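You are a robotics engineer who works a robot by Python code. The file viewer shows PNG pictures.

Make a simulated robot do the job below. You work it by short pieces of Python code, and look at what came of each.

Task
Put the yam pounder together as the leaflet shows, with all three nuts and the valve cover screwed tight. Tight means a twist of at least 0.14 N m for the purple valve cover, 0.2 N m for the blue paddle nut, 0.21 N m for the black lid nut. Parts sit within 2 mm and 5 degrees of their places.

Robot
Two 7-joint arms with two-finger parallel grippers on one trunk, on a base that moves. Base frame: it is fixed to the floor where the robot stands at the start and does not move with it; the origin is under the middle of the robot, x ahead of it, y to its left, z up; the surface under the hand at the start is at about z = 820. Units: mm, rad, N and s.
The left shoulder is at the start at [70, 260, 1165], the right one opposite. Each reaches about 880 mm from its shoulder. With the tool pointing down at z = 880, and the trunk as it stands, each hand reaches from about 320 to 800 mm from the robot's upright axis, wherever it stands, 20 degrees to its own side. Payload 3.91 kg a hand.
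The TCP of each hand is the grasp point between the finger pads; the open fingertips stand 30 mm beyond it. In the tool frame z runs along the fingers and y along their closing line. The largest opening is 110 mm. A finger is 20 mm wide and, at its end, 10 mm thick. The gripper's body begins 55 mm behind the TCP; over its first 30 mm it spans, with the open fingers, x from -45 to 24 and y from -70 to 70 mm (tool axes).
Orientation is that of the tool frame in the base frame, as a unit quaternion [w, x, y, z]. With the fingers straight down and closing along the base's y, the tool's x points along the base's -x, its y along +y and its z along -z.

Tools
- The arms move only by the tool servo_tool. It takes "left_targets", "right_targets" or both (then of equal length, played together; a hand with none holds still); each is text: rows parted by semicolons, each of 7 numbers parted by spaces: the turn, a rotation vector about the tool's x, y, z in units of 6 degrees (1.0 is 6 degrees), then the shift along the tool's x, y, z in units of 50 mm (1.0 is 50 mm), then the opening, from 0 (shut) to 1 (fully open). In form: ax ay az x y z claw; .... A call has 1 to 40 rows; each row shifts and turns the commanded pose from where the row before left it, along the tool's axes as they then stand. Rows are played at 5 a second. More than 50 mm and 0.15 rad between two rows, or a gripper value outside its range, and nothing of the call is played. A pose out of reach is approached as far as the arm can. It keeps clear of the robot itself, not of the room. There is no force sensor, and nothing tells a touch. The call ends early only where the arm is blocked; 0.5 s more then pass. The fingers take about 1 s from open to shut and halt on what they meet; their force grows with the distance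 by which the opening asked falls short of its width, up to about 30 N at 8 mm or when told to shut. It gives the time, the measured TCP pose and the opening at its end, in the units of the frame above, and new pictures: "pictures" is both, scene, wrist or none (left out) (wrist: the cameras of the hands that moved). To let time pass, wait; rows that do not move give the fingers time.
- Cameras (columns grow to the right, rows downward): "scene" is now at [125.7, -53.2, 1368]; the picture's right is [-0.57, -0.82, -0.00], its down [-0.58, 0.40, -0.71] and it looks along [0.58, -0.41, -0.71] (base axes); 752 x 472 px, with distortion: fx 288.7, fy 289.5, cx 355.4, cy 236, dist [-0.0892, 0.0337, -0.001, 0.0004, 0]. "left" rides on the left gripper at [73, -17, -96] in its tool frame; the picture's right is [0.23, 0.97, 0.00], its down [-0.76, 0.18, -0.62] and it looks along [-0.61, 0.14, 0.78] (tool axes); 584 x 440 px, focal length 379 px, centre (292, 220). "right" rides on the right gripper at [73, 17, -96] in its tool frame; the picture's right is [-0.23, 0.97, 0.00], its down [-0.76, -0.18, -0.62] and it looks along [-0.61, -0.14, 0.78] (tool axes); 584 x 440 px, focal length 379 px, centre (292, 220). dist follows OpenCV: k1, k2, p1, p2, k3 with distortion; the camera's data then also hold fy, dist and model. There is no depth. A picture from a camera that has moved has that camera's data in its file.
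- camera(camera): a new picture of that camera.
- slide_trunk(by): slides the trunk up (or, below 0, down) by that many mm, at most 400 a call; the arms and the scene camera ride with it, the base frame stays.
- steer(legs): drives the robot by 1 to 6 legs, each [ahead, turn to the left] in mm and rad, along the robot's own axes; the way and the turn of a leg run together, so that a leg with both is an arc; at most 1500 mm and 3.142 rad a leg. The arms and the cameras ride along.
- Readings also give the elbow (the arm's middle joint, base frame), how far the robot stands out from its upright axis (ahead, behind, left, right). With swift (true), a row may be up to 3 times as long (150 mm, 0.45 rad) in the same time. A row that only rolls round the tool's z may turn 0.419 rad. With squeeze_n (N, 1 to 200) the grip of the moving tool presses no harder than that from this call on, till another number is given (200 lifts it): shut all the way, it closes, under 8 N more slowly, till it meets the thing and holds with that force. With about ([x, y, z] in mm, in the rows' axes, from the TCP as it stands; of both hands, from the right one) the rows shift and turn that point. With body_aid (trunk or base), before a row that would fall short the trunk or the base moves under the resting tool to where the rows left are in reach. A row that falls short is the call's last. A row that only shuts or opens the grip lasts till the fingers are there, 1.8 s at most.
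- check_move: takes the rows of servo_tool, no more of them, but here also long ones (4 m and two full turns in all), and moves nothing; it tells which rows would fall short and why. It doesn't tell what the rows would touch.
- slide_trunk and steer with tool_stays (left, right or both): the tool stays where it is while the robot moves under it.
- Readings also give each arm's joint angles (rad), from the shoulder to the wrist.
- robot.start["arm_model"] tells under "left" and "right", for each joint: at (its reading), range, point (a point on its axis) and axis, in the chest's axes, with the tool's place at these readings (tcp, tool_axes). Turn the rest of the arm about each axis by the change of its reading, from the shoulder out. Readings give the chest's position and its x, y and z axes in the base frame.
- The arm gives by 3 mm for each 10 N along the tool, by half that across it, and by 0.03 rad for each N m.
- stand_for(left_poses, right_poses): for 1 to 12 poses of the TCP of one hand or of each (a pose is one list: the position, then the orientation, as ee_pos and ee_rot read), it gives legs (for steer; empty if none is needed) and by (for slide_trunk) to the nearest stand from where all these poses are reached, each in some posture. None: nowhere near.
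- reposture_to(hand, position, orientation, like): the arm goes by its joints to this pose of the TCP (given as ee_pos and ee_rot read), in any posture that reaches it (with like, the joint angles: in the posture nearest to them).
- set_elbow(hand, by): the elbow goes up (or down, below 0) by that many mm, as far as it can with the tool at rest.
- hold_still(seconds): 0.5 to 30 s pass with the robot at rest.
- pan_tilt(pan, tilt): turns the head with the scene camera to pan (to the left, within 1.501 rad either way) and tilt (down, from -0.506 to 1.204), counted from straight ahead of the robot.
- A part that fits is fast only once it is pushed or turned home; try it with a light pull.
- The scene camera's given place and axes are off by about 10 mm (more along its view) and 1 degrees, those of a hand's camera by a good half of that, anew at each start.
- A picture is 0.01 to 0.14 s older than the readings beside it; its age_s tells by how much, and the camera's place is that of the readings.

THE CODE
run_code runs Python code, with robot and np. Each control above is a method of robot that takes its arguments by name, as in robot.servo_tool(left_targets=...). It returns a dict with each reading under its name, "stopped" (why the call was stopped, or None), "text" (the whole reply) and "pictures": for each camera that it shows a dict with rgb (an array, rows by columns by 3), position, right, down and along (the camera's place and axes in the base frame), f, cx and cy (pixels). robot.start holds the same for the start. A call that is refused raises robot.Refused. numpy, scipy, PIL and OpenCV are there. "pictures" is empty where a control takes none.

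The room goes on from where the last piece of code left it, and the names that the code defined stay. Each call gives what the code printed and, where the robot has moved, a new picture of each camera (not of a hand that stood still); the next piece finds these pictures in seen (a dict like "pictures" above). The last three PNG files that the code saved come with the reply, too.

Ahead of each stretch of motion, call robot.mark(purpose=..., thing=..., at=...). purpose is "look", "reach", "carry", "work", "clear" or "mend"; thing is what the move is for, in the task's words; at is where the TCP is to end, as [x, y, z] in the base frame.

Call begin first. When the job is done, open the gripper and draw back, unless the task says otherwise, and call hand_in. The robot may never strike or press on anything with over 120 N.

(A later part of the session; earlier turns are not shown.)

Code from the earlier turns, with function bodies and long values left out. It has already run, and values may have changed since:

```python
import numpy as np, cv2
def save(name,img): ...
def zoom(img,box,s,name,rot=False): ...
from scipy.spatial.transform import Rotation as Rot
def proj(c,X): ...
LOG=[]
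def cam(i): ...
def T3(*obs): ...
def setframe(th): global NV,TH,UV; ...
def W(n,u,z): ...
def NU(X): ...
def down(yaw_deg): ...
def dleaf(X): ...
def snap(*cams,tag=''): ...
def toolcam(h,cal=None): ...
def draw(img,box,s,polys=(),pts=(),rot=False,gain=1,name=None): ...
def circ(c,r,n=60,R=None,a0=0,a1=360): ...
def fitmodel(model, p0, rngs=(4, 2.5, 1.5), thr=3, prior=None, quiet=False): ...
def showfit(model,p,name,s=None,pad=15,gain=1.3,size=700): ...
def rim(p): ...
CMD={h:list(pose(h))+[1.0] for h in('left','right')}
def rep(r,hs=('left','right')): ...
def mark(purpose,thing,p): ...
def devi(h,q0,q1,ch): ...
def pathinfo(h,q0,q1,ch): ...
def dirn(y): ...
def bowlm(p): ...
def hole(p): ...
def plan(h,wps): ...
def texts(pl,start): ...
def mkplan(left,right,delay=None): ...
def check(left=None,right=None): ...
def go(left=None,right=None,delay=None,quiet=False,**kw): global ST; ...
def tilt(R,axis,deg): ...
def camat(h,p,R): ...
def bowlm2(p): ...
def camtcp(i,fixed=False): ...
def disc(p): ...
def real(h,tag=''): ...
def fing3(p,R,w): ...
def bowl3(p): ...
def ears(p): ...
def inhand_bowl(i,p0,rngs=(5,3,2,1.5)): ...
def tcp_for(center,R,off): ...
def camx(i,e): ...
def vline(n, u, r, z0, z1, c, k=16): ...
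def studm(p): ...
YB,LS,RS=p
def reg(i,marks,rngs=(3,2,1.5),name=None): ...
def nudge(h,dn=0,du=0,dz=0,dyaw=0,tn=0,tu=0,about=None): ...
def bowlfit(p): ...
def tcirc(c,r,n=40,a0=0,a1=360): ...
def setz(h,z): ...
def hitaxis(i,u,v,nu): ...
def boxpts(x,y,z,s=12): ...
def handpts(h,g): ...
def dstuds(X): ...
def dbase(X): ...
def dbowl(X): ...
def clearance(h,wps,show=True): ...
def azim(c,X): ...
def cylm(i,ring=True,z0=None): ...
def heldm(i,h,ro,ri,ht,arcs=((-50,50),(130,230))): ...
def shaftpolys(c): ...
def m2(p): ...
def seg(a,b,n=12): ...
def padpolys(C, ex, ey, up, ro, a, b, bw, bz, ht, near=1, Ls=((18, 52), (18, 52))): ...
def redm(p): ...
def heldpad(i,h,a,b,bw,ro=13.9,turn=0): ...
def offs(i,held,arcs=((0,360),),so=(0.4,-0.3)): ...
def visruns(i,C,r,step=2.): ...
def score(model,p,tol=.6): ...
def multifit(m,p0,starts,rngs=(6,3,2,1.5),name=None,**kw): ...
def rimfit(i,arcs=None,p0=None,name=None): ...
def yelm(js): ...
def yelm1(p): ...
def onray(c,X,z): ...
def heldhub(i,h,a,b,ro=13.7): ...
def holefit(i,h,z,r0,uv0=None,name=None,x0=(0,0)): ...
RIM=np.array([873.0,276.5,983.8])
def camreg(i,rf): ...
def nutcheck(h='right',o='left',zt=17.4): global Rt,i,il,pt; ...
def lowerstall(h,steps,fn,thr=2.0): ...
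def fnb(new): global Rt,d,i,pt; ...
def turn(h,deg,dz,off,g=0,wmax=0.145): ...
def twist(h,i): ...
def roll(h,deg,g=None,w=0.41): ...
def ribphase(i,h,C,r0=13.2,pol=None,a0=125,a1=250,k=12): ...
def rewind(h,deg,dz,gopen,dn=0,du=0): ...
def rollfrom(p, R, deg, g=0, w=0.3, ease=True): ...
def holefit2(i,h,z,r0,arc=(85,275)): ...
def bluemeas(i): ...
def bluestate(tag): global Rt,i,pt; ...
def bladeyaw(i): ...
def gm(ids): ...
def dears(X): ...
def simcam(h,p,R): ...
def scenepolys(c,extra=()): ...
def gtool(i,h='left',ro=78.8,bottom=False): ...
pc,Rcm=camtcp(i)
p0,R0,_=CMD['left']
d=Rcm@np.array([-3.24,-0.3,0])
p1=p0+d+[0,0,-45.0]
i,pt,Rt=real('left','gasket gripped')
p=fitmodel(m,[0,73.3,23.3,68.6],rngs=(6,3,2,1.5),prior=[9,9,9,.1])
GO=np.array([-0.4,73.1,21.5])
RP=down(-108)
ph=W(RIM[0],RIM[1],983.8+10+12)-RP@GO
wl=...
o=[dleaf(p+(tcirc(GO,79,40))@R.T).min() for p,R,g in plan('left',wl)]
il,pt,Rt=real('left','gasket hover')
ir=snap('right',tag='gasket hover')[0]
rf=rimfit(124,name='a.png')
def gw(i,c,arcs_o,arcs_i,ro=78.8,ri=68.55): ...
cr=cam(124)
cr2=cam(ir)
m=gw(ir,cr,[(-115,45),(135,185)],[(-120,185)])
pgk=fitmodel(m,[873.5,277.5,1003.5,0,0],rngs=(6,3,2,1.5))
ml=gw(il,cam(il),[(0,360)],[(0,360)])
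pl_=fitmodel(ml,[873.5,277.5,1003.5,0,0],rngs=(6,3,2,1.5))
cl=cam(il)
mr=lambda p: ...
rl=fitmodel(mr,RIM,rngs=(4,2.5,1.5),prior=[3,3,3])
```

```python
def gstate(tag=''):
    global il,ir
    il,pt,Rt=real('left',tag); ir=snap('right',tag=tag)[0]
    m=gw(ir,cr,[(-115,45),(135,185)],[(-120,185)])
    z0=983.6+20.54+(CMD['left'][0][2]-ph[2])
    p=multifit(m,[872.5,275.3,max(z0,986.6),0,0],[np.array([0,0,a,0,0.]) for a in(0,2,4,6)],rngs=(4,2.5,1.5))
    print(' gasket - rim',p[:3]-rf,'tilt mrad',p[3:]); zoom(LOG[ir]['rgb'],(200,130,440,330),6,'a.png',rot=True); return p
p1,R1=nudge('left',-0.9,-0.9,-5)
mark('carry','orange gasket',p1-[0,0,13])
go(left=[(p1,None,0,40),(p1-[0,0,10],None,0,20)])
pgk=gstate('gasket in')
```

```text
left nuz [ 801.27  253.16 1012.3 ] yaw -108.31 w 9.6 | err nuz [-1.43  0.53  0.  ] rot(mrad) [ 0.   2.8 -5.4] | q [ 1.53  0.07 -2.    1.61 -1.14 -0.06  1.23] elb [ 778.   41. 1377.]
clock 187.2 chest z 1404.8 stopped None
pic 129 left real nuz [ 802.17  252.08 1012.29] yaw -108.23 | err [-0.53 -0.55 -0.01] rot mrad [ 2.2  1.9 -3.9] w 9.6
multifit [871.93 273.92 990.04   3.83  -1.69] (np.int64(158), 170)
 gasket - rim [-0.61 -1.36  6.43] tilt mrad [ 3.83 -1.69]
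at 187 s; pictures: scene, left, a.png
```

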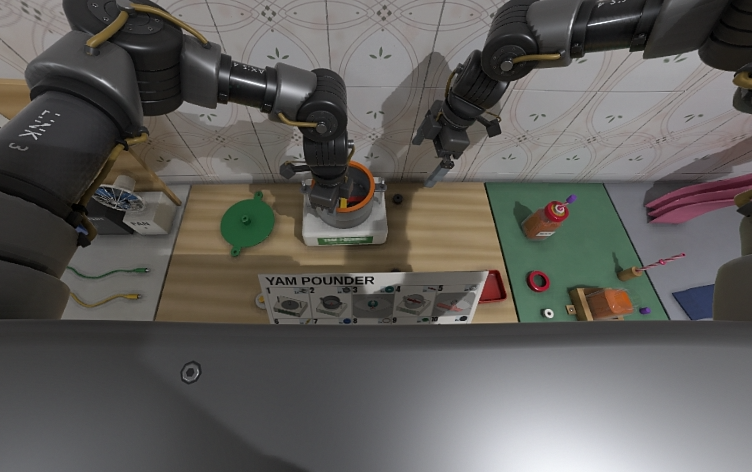

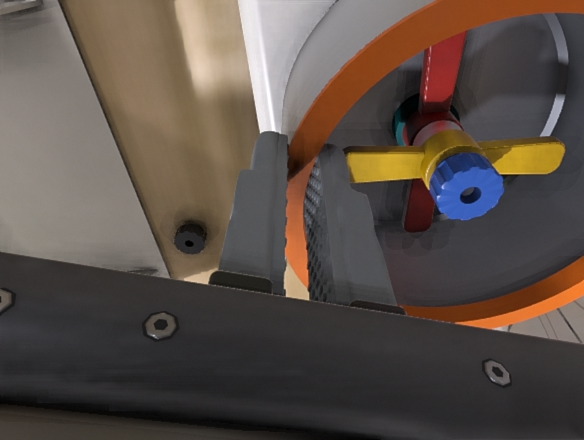

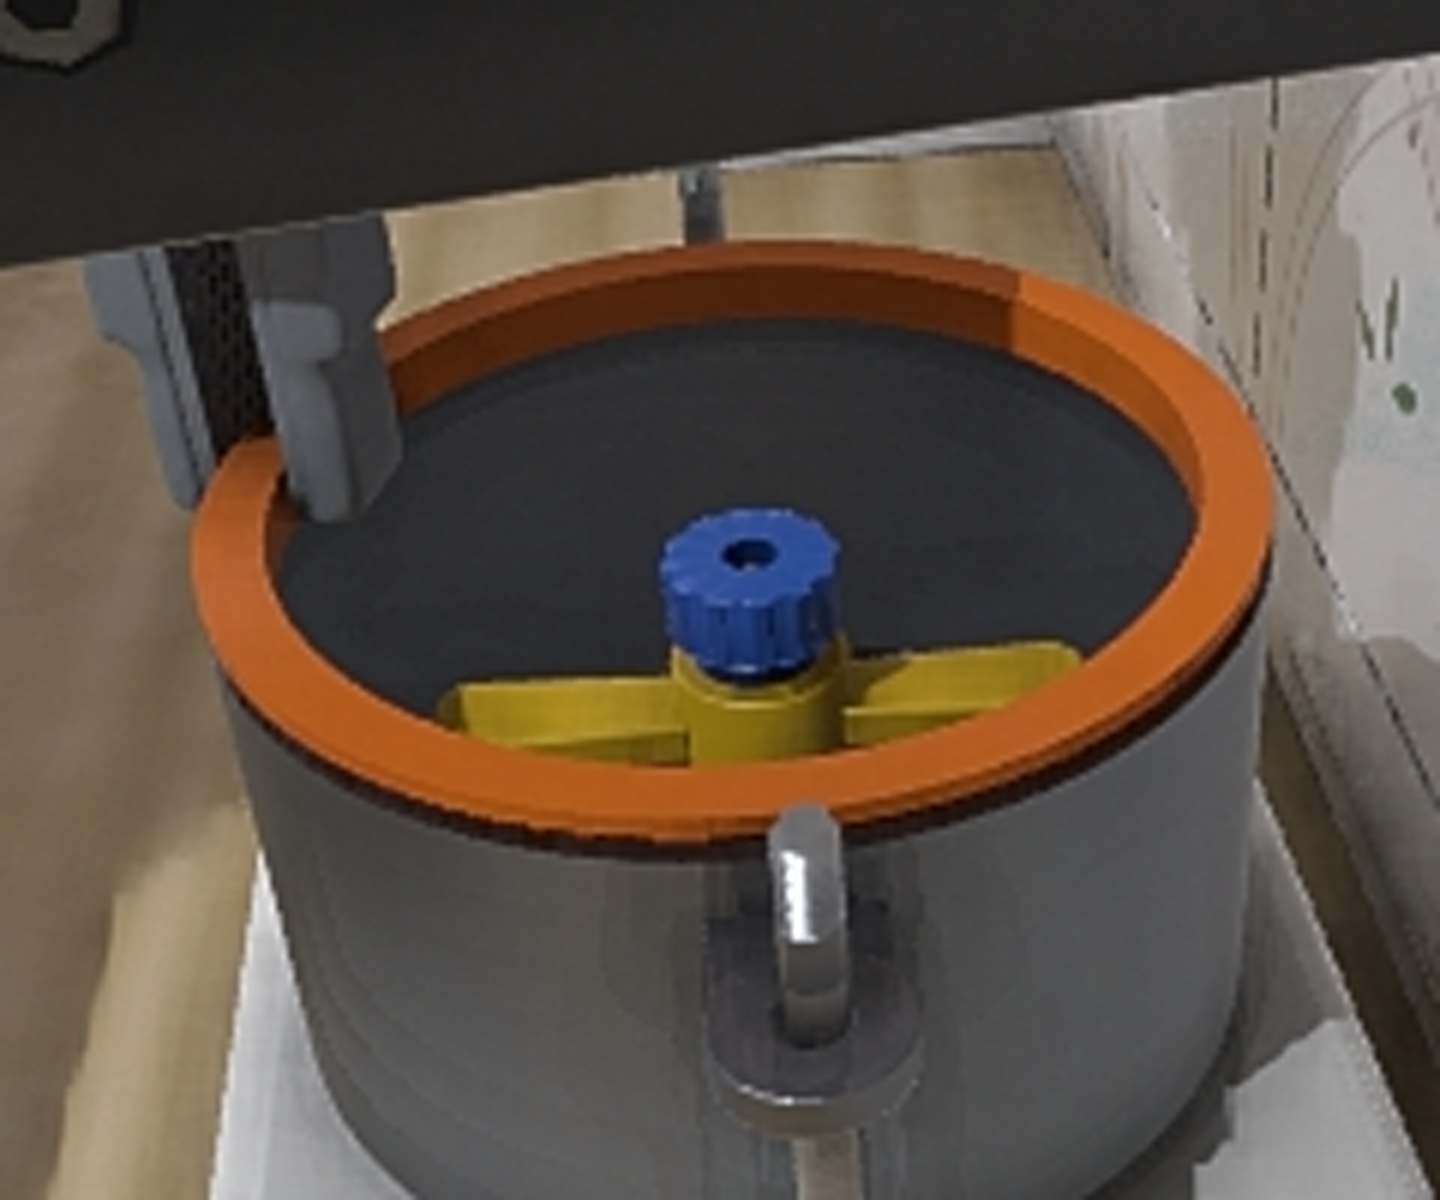

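```python
p1,R1=nudge('left',0.3,1.0,-4.8)
go(left=[(p1,None,0,12)])
pgk=gstate('gasket down')
```

```text
left nuz [ 802.33  253.42 1008.7 ] yaw -108.31 w 9.7 | err nuz [-0.68 -0.22  1.2 ] rot(mrad) [ 0.   2.8 -5.4] | q [ 1.52  0.07 -2.    1.6  -1.14 -0.06  1.23] elb [ 780.   42. 1375.]
clock 188.1 chest z 1404.9 stopped None
pic 131 left real nuz [ 801.49  253.3  1008.03] yaw -108.24 | err [-1.51 -0.33  0.53] rot mrad [ 2.4  2.5 -4.2] w 9.7
multifit [872.13 275.37 986.52   2.75  -2.4 ] (np.int64(161), 170)
 gasket - rim [-0.41  0.1   2.91] tilt mrad [ 2.75 -2.4 ]
at 188 s; pictures: scene, left, a.png
```

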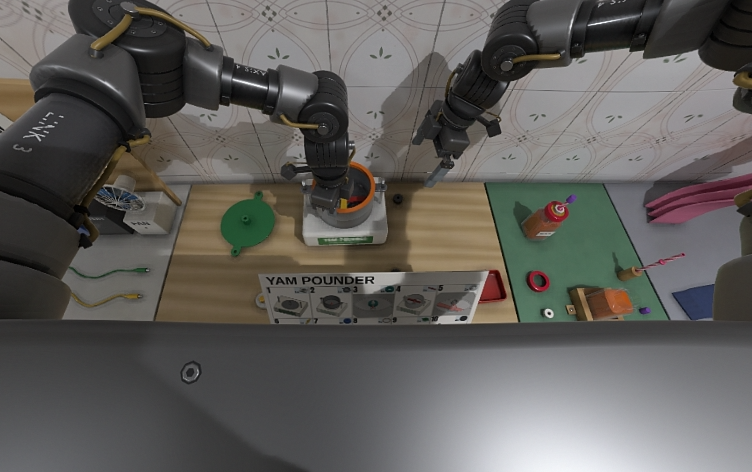

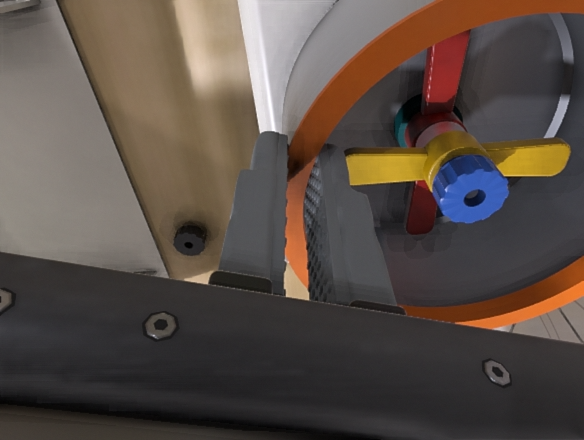

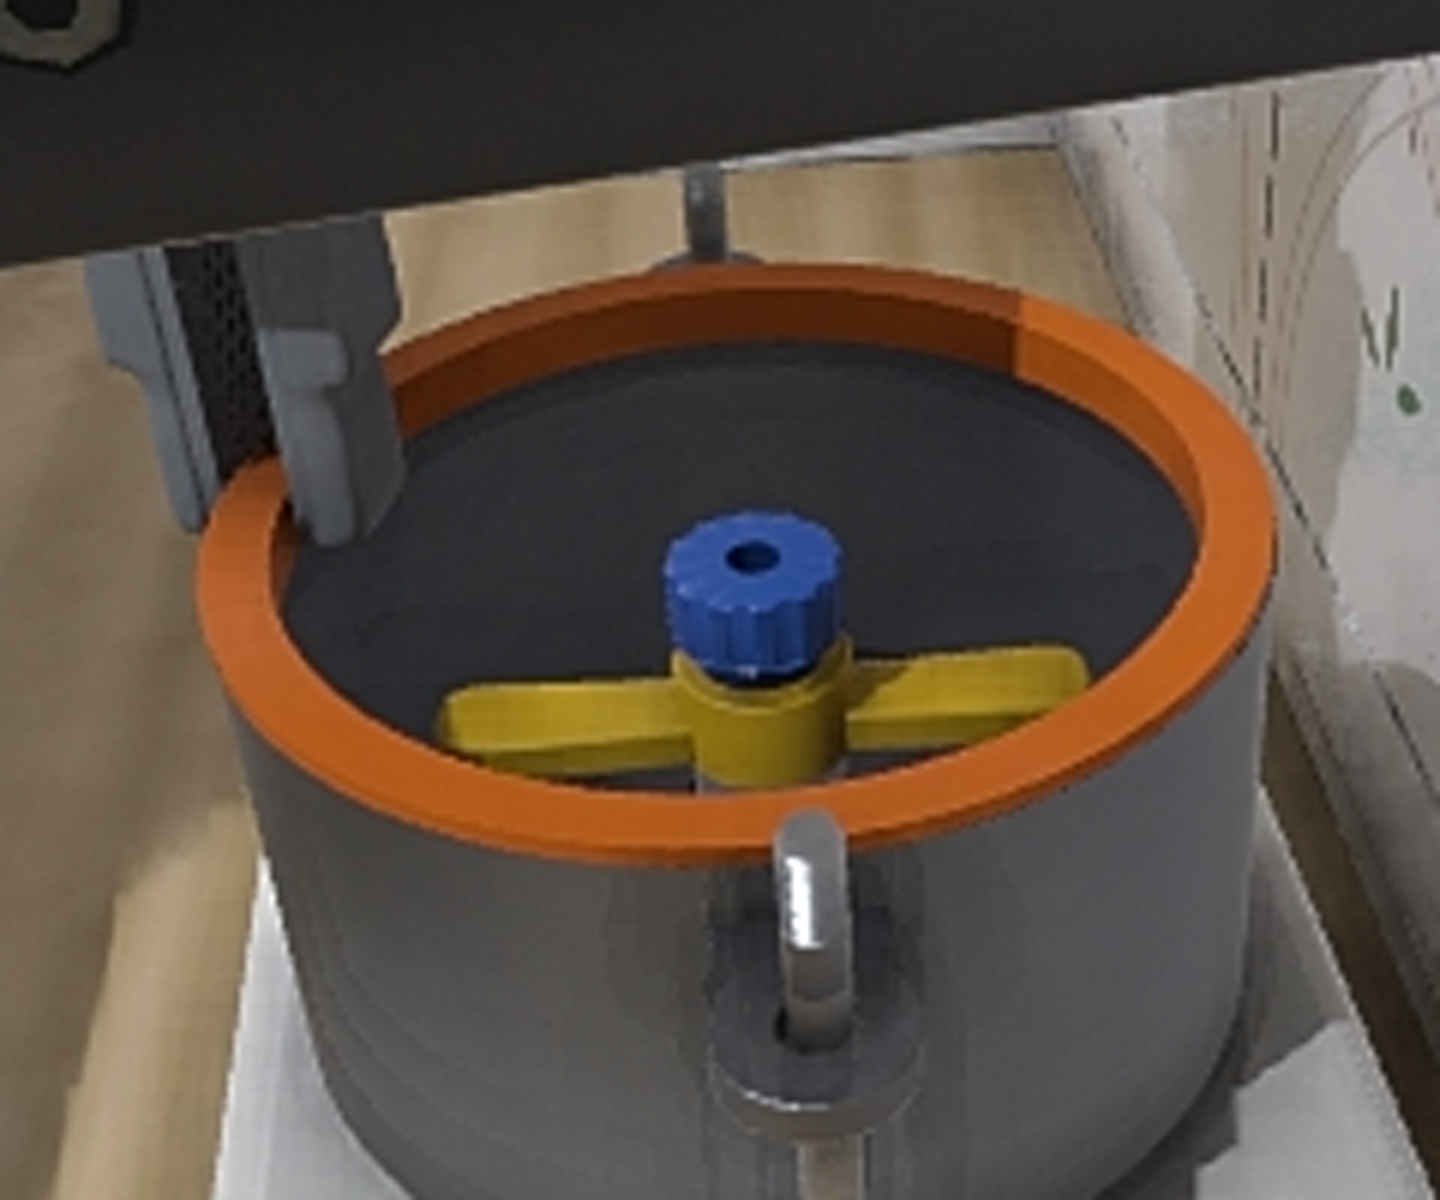

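```python
isn=snap('scene')[0]
vis=[]
for k,c in enumerate(LOG):
    cc=cam(k); X=W(857,-13.5,835)
    if (X-cc['position'])@cc['along']<=0: continue
    uv=proj(cc,X)[0]; H,Wd=c['rgb'].shape[:2]
    if 0<uv[0]<Wd and 0<uv[1]<H:
        px=c['rgb'][int(uv[1]),int(uv[0])].astype(int)
        if px[1]>px[0]+15: vis.append((k,c['cam'],round(np.linalg.norm(X-cc['position']))))
print(vis)
ims=[]
for k in (0,3,isn,8):
    c=cam(k); uv=proj(c,circ(W(857,-13.5,835),115,30)); x0,y0=np.clip(uv.min(0)-3,0,None).astype(int); x1,y1=(uv.max(0)+3).astype(int)
    x1=min(x1,LOG[k]['rgb'].shape[1]);y1=min(y1,LOG[k]['rgb'].shape[0]); s=int(800/max(x1-x0,y1-y0))
    im=draw(LOG[k]['rgb'],(x0,y0,x1,y1),s,[],gain=1.4); o=np.zeros((800,800,3),np.uint8); o[:im.shape[0],:im.shape[1]]=im[:800,:800]; ims.append(o); print(k,x0,y0,s)
save('a.png',np.vstack([np.hstack(ims[:2]),np.hstack(ims[2:4])]))
```

```text
[(0, 'scene', 891), (3, 'scene', 1049), (5, 'right', 879), (6, 'scene', 1050), (7, 'scene', 901), (8, 'left', 838), (11, 'scene', 901), (14, 'scene', 903), (17, 'scene', 902), (20, 'scene', 902), (26, 'scene', 899), (29, 'scene', 899), (32, 'scene', 900), (36, 'scene', 901), (40, 'scene', 899), (52, 'left', 307), (54, 'scene', 900), (66, 'scene', 899), (75, 'scene', 899), (88, 'scene', 902), (117, 'scene', 900), (120, 'scene', 900), (121, 'scene', 900), (133, 'scene', 902)]
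0 242 168 9
3 259 221 11
133 204 186 9
8 391 0 6
at 188 s; pictures: a.png
```

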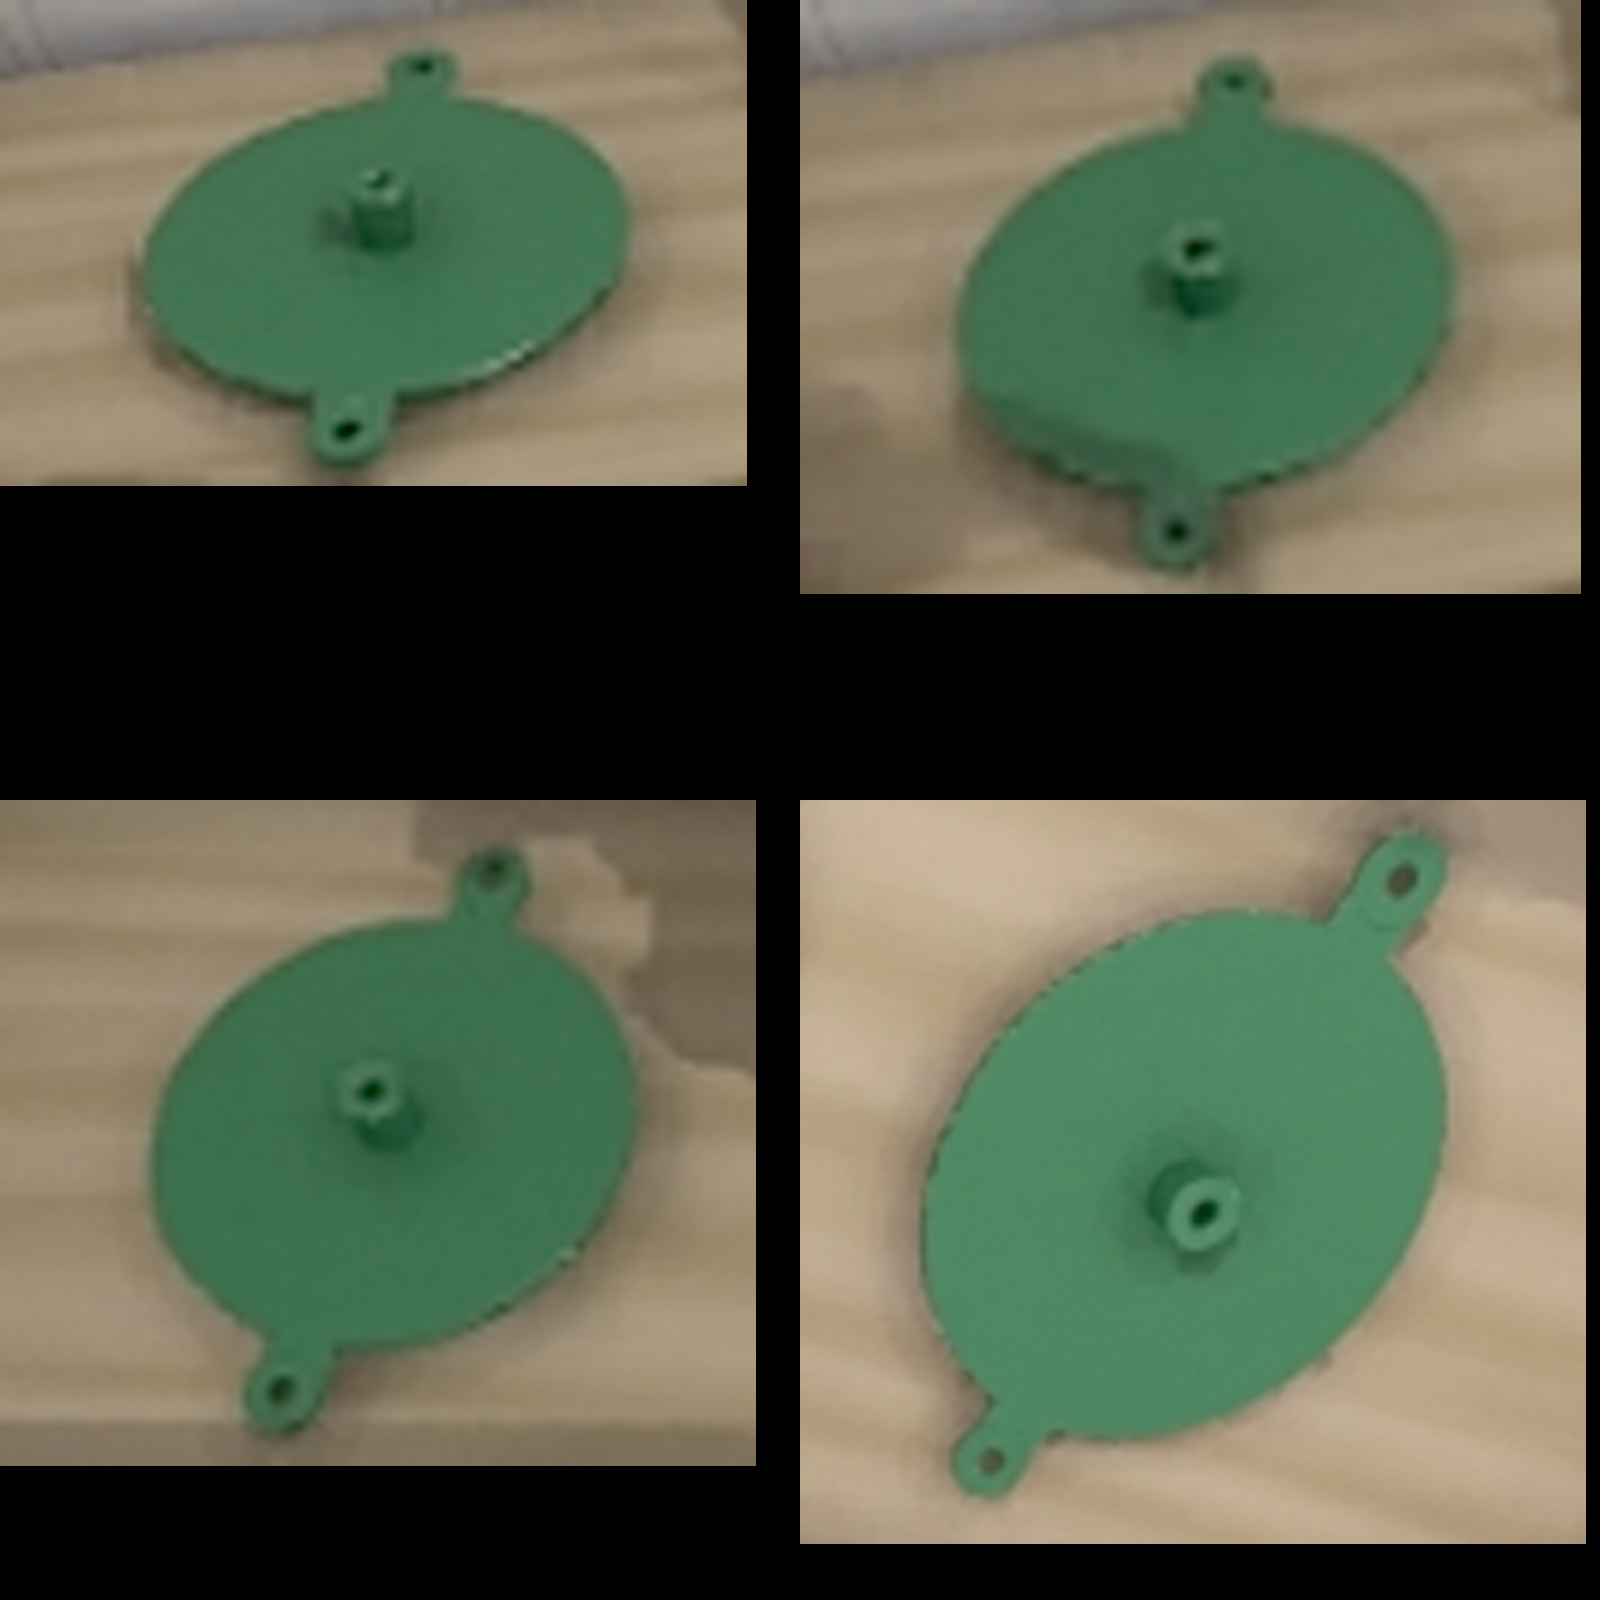

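```python
f0=lambda X,Y:(0,242+(X+.5)/9-.5,168+(Y+.5)/9-.5)
f3=lambda X,Y:(3,259+(X-800+.5)/11-.5,221+(Y+.5)/11-.5)
fs=lambda X,Y:(isn,204+(X+.5)/9-.5,186+(Y-800+.5)/9-.5)
f8=lambda X,Y:(8,391+(X-800+.5)/6-.5,0+(Y-800+.5)/6-.5)
for nm,obs in (('near',[f0(347,430),f3(1177,530),fs(282,1390),f8(1402,880)]),('far',[f0(423,67),f3(1235,82),fs(493,872),f8(991,1462)]),('boss',[f0(379,180),f3(1197,248),fs(372,1091),f8(1204,1213)])):
    X,e=T3(*obs); print(nm,NU(X),e)
draw(LOG[52]['rgb'],(0,0,584,440),2,[],gain=1.3,name='a.png')
```

```text
near [763.58 -34.3  832.09] [0.3, 0.4, 0.5, 0.6]
far [955.26   8.59 832.22] [0.3, 1.0, 1.6, 0.6]
boss [858.6  -12.58 853.75] [0.5, 0.5, 0.7, 0.5]
at 188 s; pictures: a.png
```

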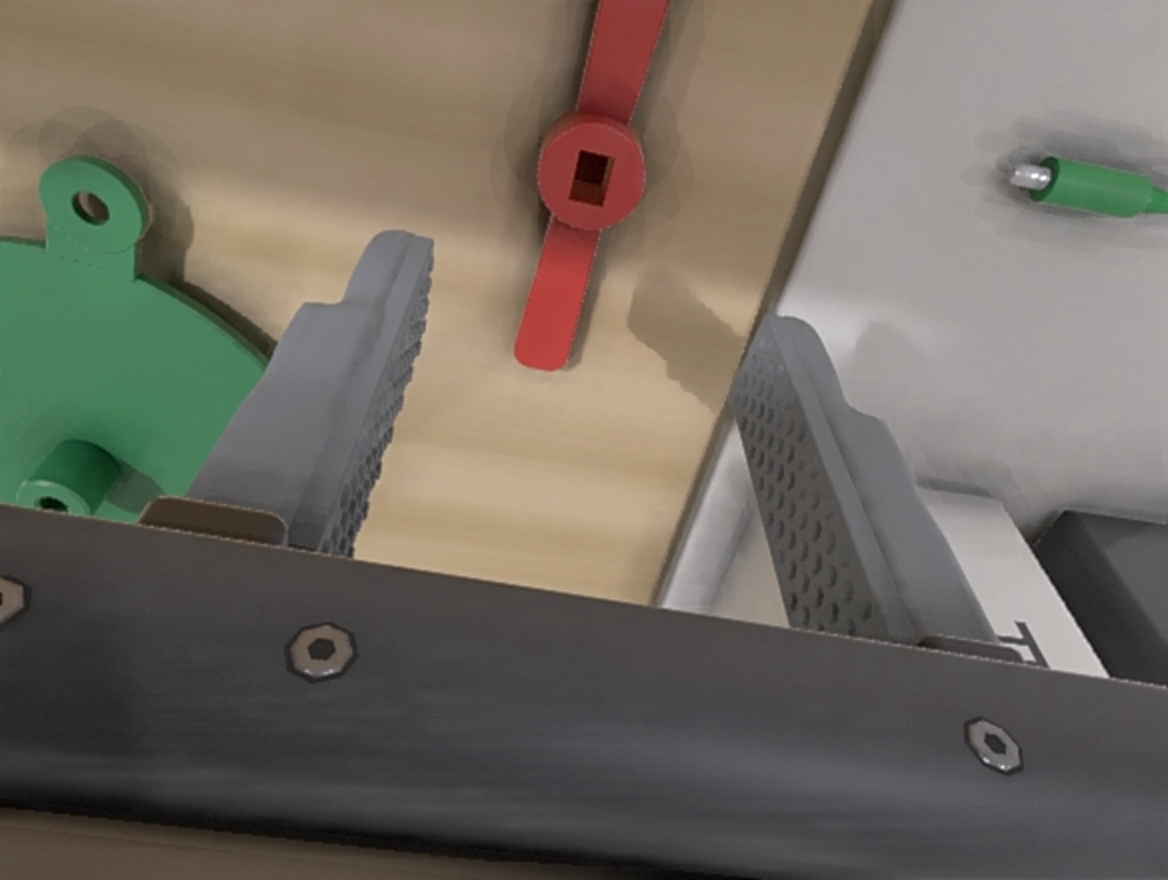

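```python
RLp=down(-102.6); plid=W(859.0,-12.7,866)
p0=CMD['left'][0]
wl1=[(None,None,0.26),(setz('left',1045),None,0.3,130)]
wl2=[(W(815,170,1062),down(-106),0.36,200),(W(850,30,1000),RLp,0.45,220),(plid+[0,0,50],RLp,0.45,170)]
clearance('left',wl1+wl2)
mark('clear','orange gasket',setz('left',1045))
go(left=wl1,quiet=True)
mark('reach','green lid',plid)
go(left=wl2)
il,pt,Rt=real('left','above lid'); irg=snap('right',tag='gasket seated')[0]
zoom(LOG[irg]['rgb'],(200,110,440,310),6,'a.png',rot=True)
```

```text
left 13 rows; clear: leaflet 114 arm 155 wall 76 studs 31 base 78 bowl 10 table 67 | joints 0.28 j7 1.73 ok 1 end q [ 1.4   0.56 -2.16  1.39 -0.88 -0.03  0.67]
left nuz [858.47 -12.52 915.1 ] yaw -102.62 w 50.0 | err nuz [-0.53  0.18 -0.9 ] rot(mrad) [-1.5 -1.3 -0.3] | q [ 1.4   0.56 -2.15  1.41 -0.89 -0.04  0.67] elb [ 726. -140. 1332.]
clock 191.8 chest z 1403.8 stopped None
pic 134 left real nuz [858.7  -12.62 914.81] yaw -102.78 | err [-0.3   0.08 -1.19] rot mrad [-1.8 -2.1 -3.1] w 50.0
at 192 s; pictures: scene, left, a.png
```

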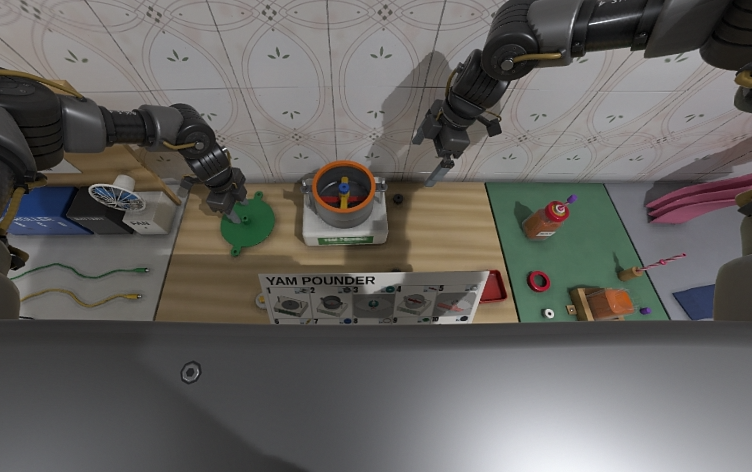

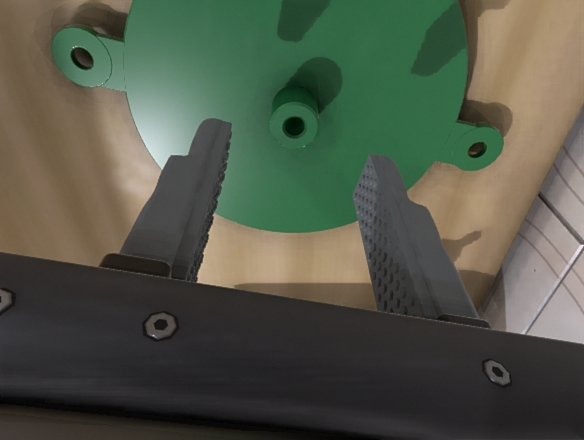

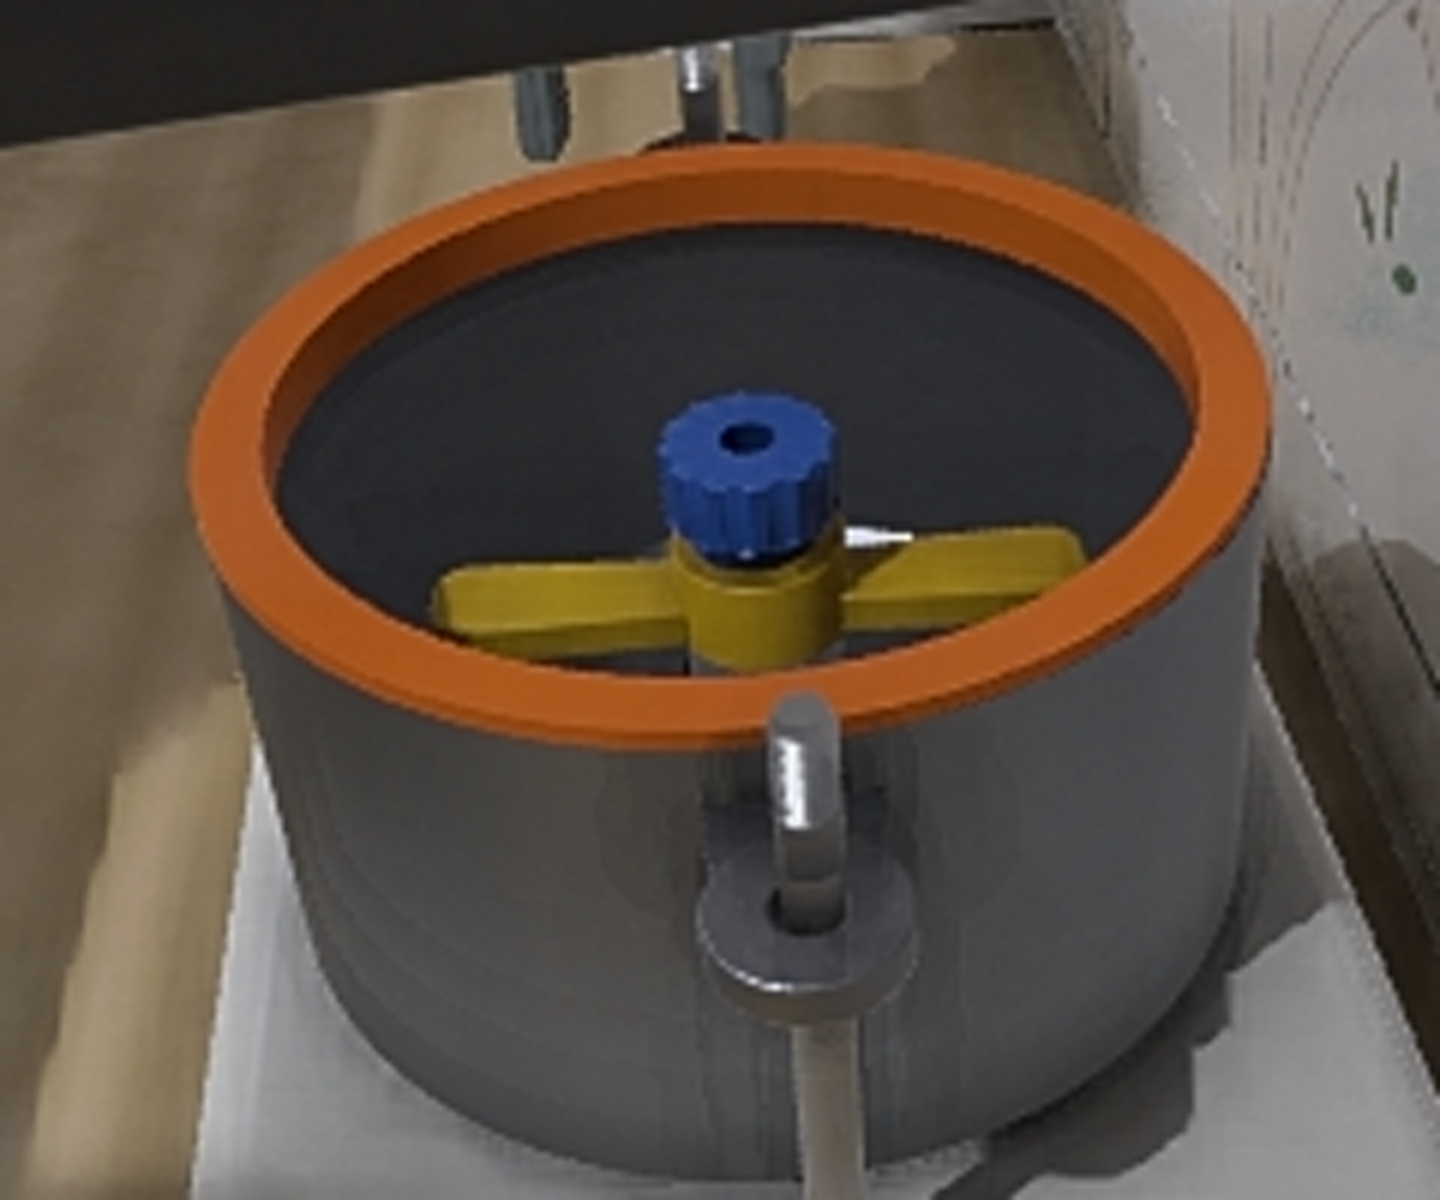

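```python
tc=toolcam('left')
def lidt(i,free=True):
    def m(p):
        x,y,z,a,R_,re,rh,hb_,rb,rbh=p
        e=np.array([np.sin(a/1000),np.cos(a/1000),0]); C=np.array([x,y,z])
        out=[(i,tc,tcirc(C,R_,40,150,212),None),(i,tc,tcirc(C,R_,20,48,78),None),(i,tc,tcirc(C,R_,20,105,125),None),(i,tc,tcirc(C,R_,20,232,258),None),(i,tc,tcirc(C,R_,10,282,292),None)]
        for s in(1,-1):
            out+=[(i,tc,tcirc(C+s*LS*e,rh,30),[0,1,0]),(i,tc,tcirc(C+s*LS*e,re,20,*( (80,200) if s>0 else (170,290))),None)]
        out+=[(i,tc,tcirc(C-[0,0,hb_],rb,40),None),(i,tc,tcirc(C-[0,0,hb_],rbh,30),[0,1,0]),(i,tc,tcirc(C,rb,20,-60,40),None)]
        return out
    return m
m=lidt(il); plt_=fitmodel(m,[0,0,83,0,80,13,4.8,21.5,11,4.5],rngs=(6,4,2.5,1.5))
showfit(m,plt_,'a.png',size=1500,gain=1.5)
draw(LOG[il]['rgb'],(255,65,335,165),12,[],gain=1.8,name='b.png',rot=True)
draw(LOG[il]['rgb'],(35,5,145,105),12,[],gain=1.8,name='c.png',rot=True)
```

```text
fit [-1.01 -0.24 83.65  0.86 79.67 12.81  4.68 21.15 10.95  4.41] n 265 med 0.13 sd [0.03 0.02 0.06 0.3  0.04 0.04 0.03 0.09 0.03 0.03]
at 192 s; pictures: a.png, b.png, c.png
```

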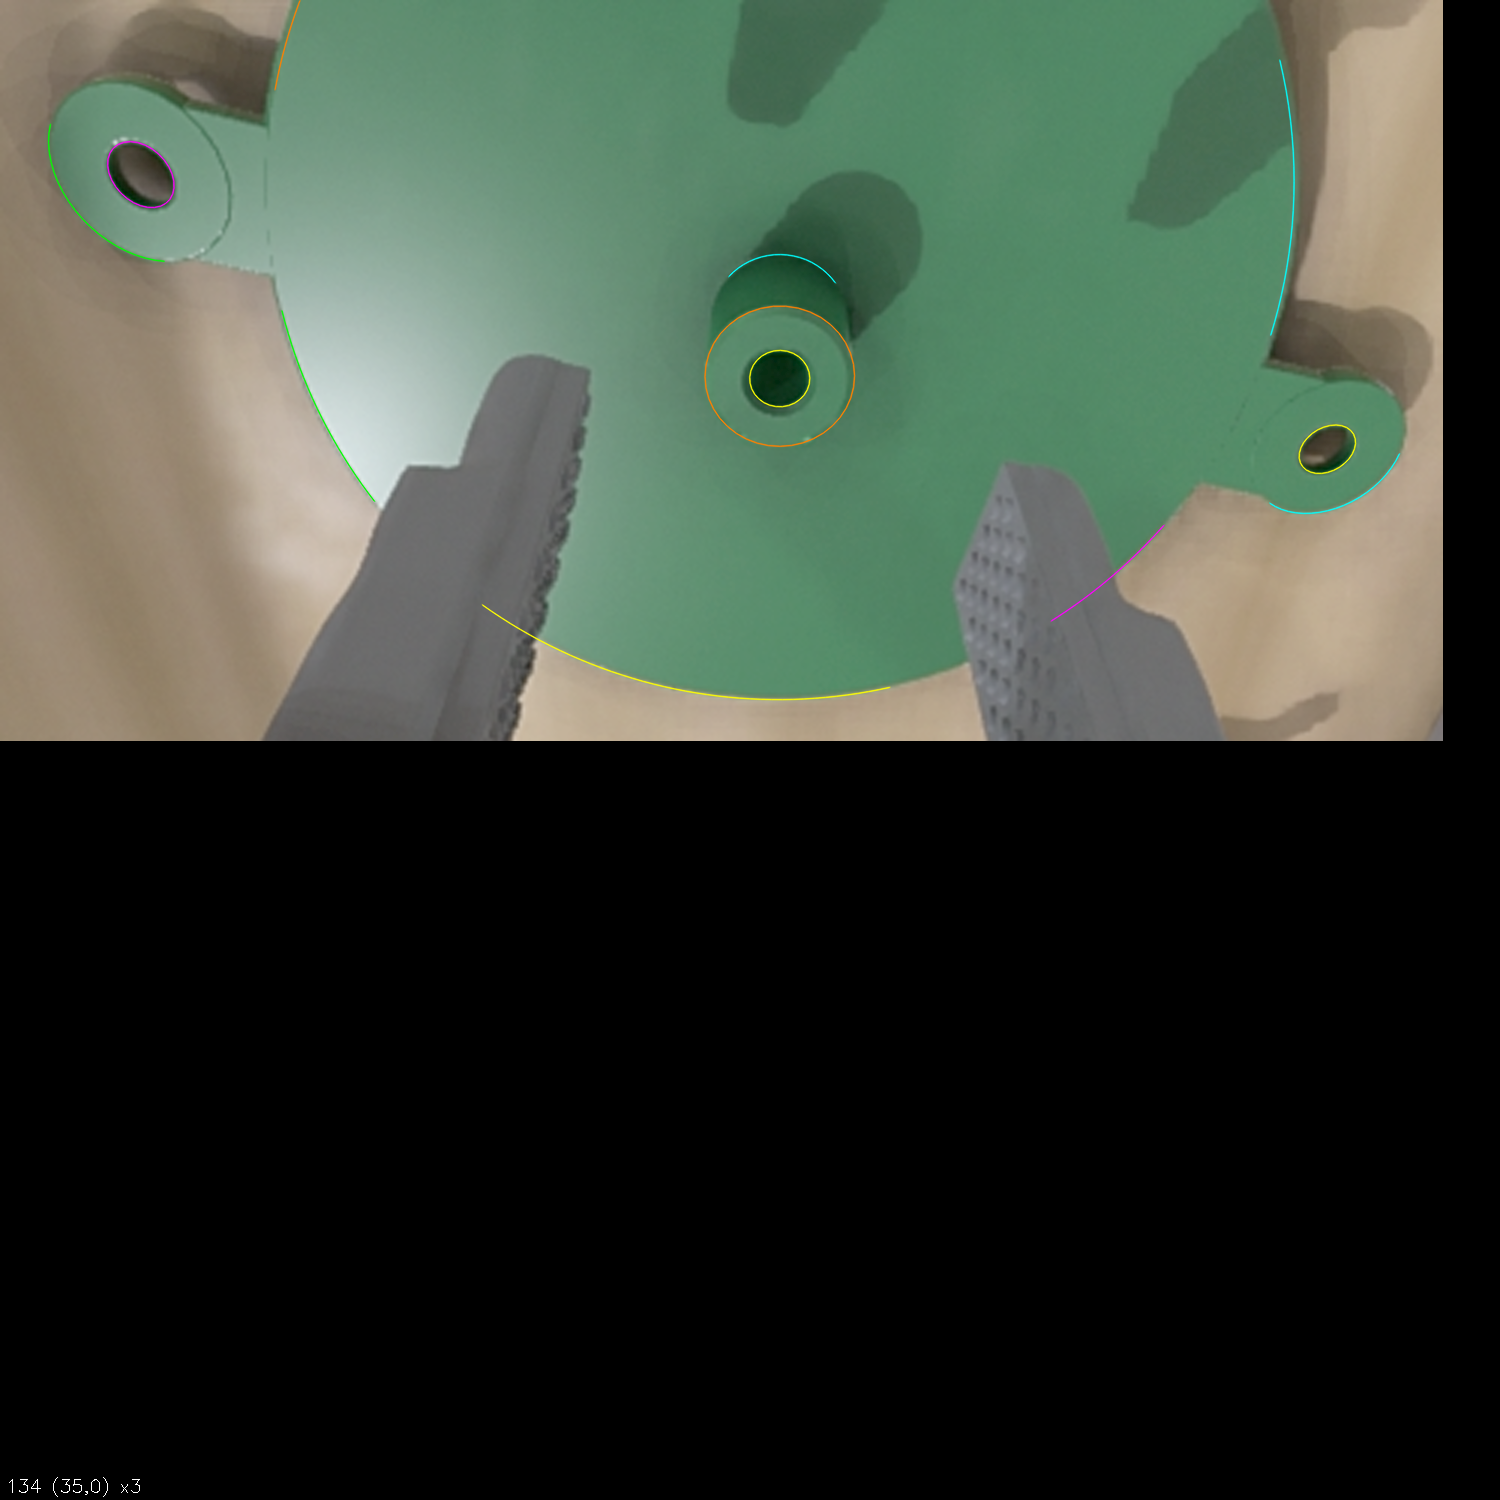

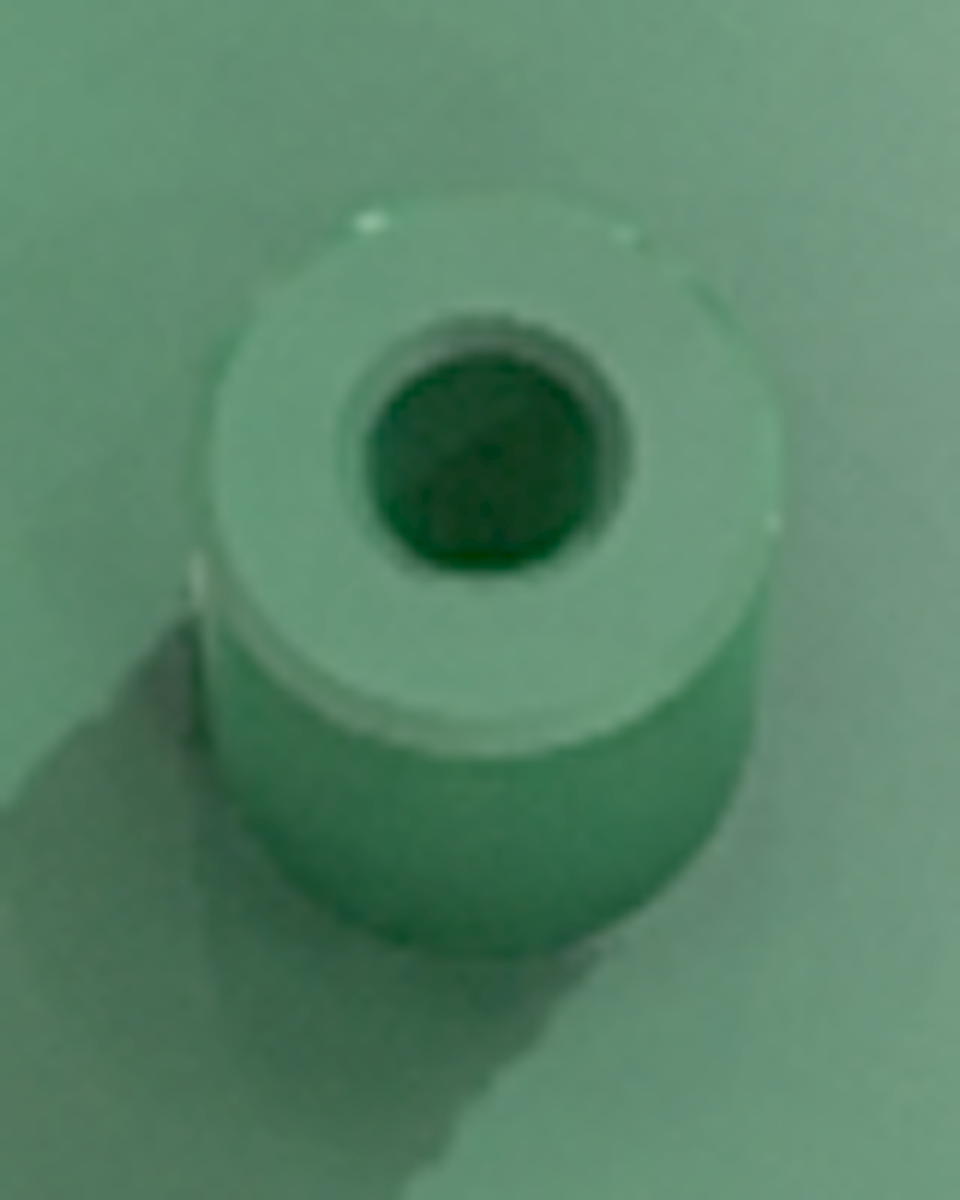

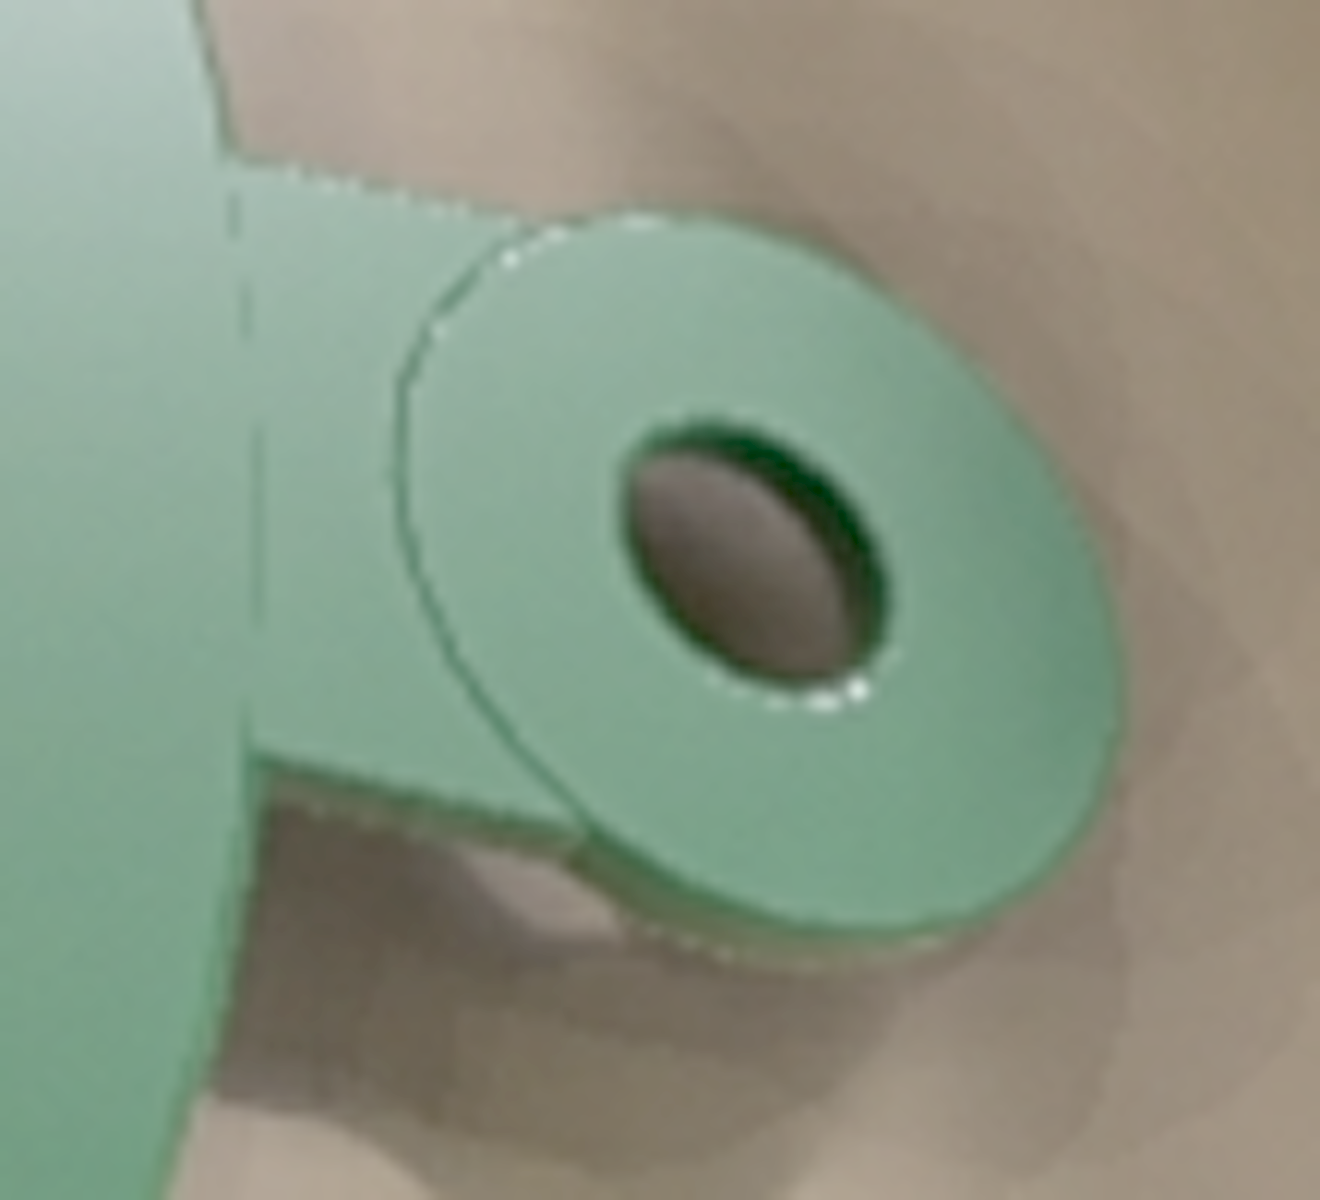

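```python
LIDP=plt_.copy()
pc,Rcm=camtcp(il); p0,R0,_=CMD['left']; d=Rcm@np.array([-1.0,-0.24,0]); d[2]=0
p1=p0+d+[0,0,-50.0]
mark('reach','green lid',p1)
go(left=[(p0+d+[0,0,-28],None,0.38,140),(p1,None,0.33,60),(None,None,0)])
il,pt,Rt=real('left','lid gripped')
def lidh(i):
    def m(p):
        x,y,z,a,tx,ty=p; Q=Rot.from_rotvec([tx/1000,ty/1000,-a/1000]).as_matrix(); C=np.array([x,y,z]); T=lambda P:C+P@Q.T
        R_,re,rh,hb_,rb,rbh=LIDP[4:]
        out=[(i,tc,T(tcirc([0,0,0],R_,15,a0,a1)),None) for a0,a1 in((48,78),(103,130),(225,256),(284,300))]
        for s in(1,-1):
            out+=[(i,tc,T(tcirc([0,s*LS,0],rh,30)),[0,1,0]),(i,tc,T(tcirc([0,s*LS,0],re,20,*( (80,200) if s>0 else (170,290)))),None)]
        out+=[(i,tc,T(tcirc([0,0,-hb_],rbh,30)),[0,1,0]),(i,tc,T(tcirc([0,0,0],rb,20,-40,40)),None)]
        return out
    return m
m=lidh(il); lh=fitmodel(m,[0,0,33.5,0,0,0],rngs=(7,4,2.5,1.5)); showfit(m,lh,'a.png',size=1750,gain=1.5)
```

```text
left nuz [857.8  -11.74 866.6 ] yaw -102.77 w 21.4 | err nuz [-0.75  0.04  0.6 ] rot(mrad) [-2.5  5.8 -3. ] | q [ 1.29  0.51 -2.15  1.26 -0.81 -0.04  0.61] elb [ 729. -123. 1294.]
clock 193.7 chest z 1403.8 stopped None
pic 136 left real nuz [858.26 -11.47 866.04] yaw -102.68 | err [-0.28  0.3   0.04] rot mrad [-2.6  4.2 -1.4] w 21.4
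fit [ 0.79  0.1  34.95 -0.02  5.92  2.11] n 165 med 0.1 sd [0.02 0.03 0.02 0.32 0.4  0.8 ]
at 194 s; pictures: scene, left, a.png
```

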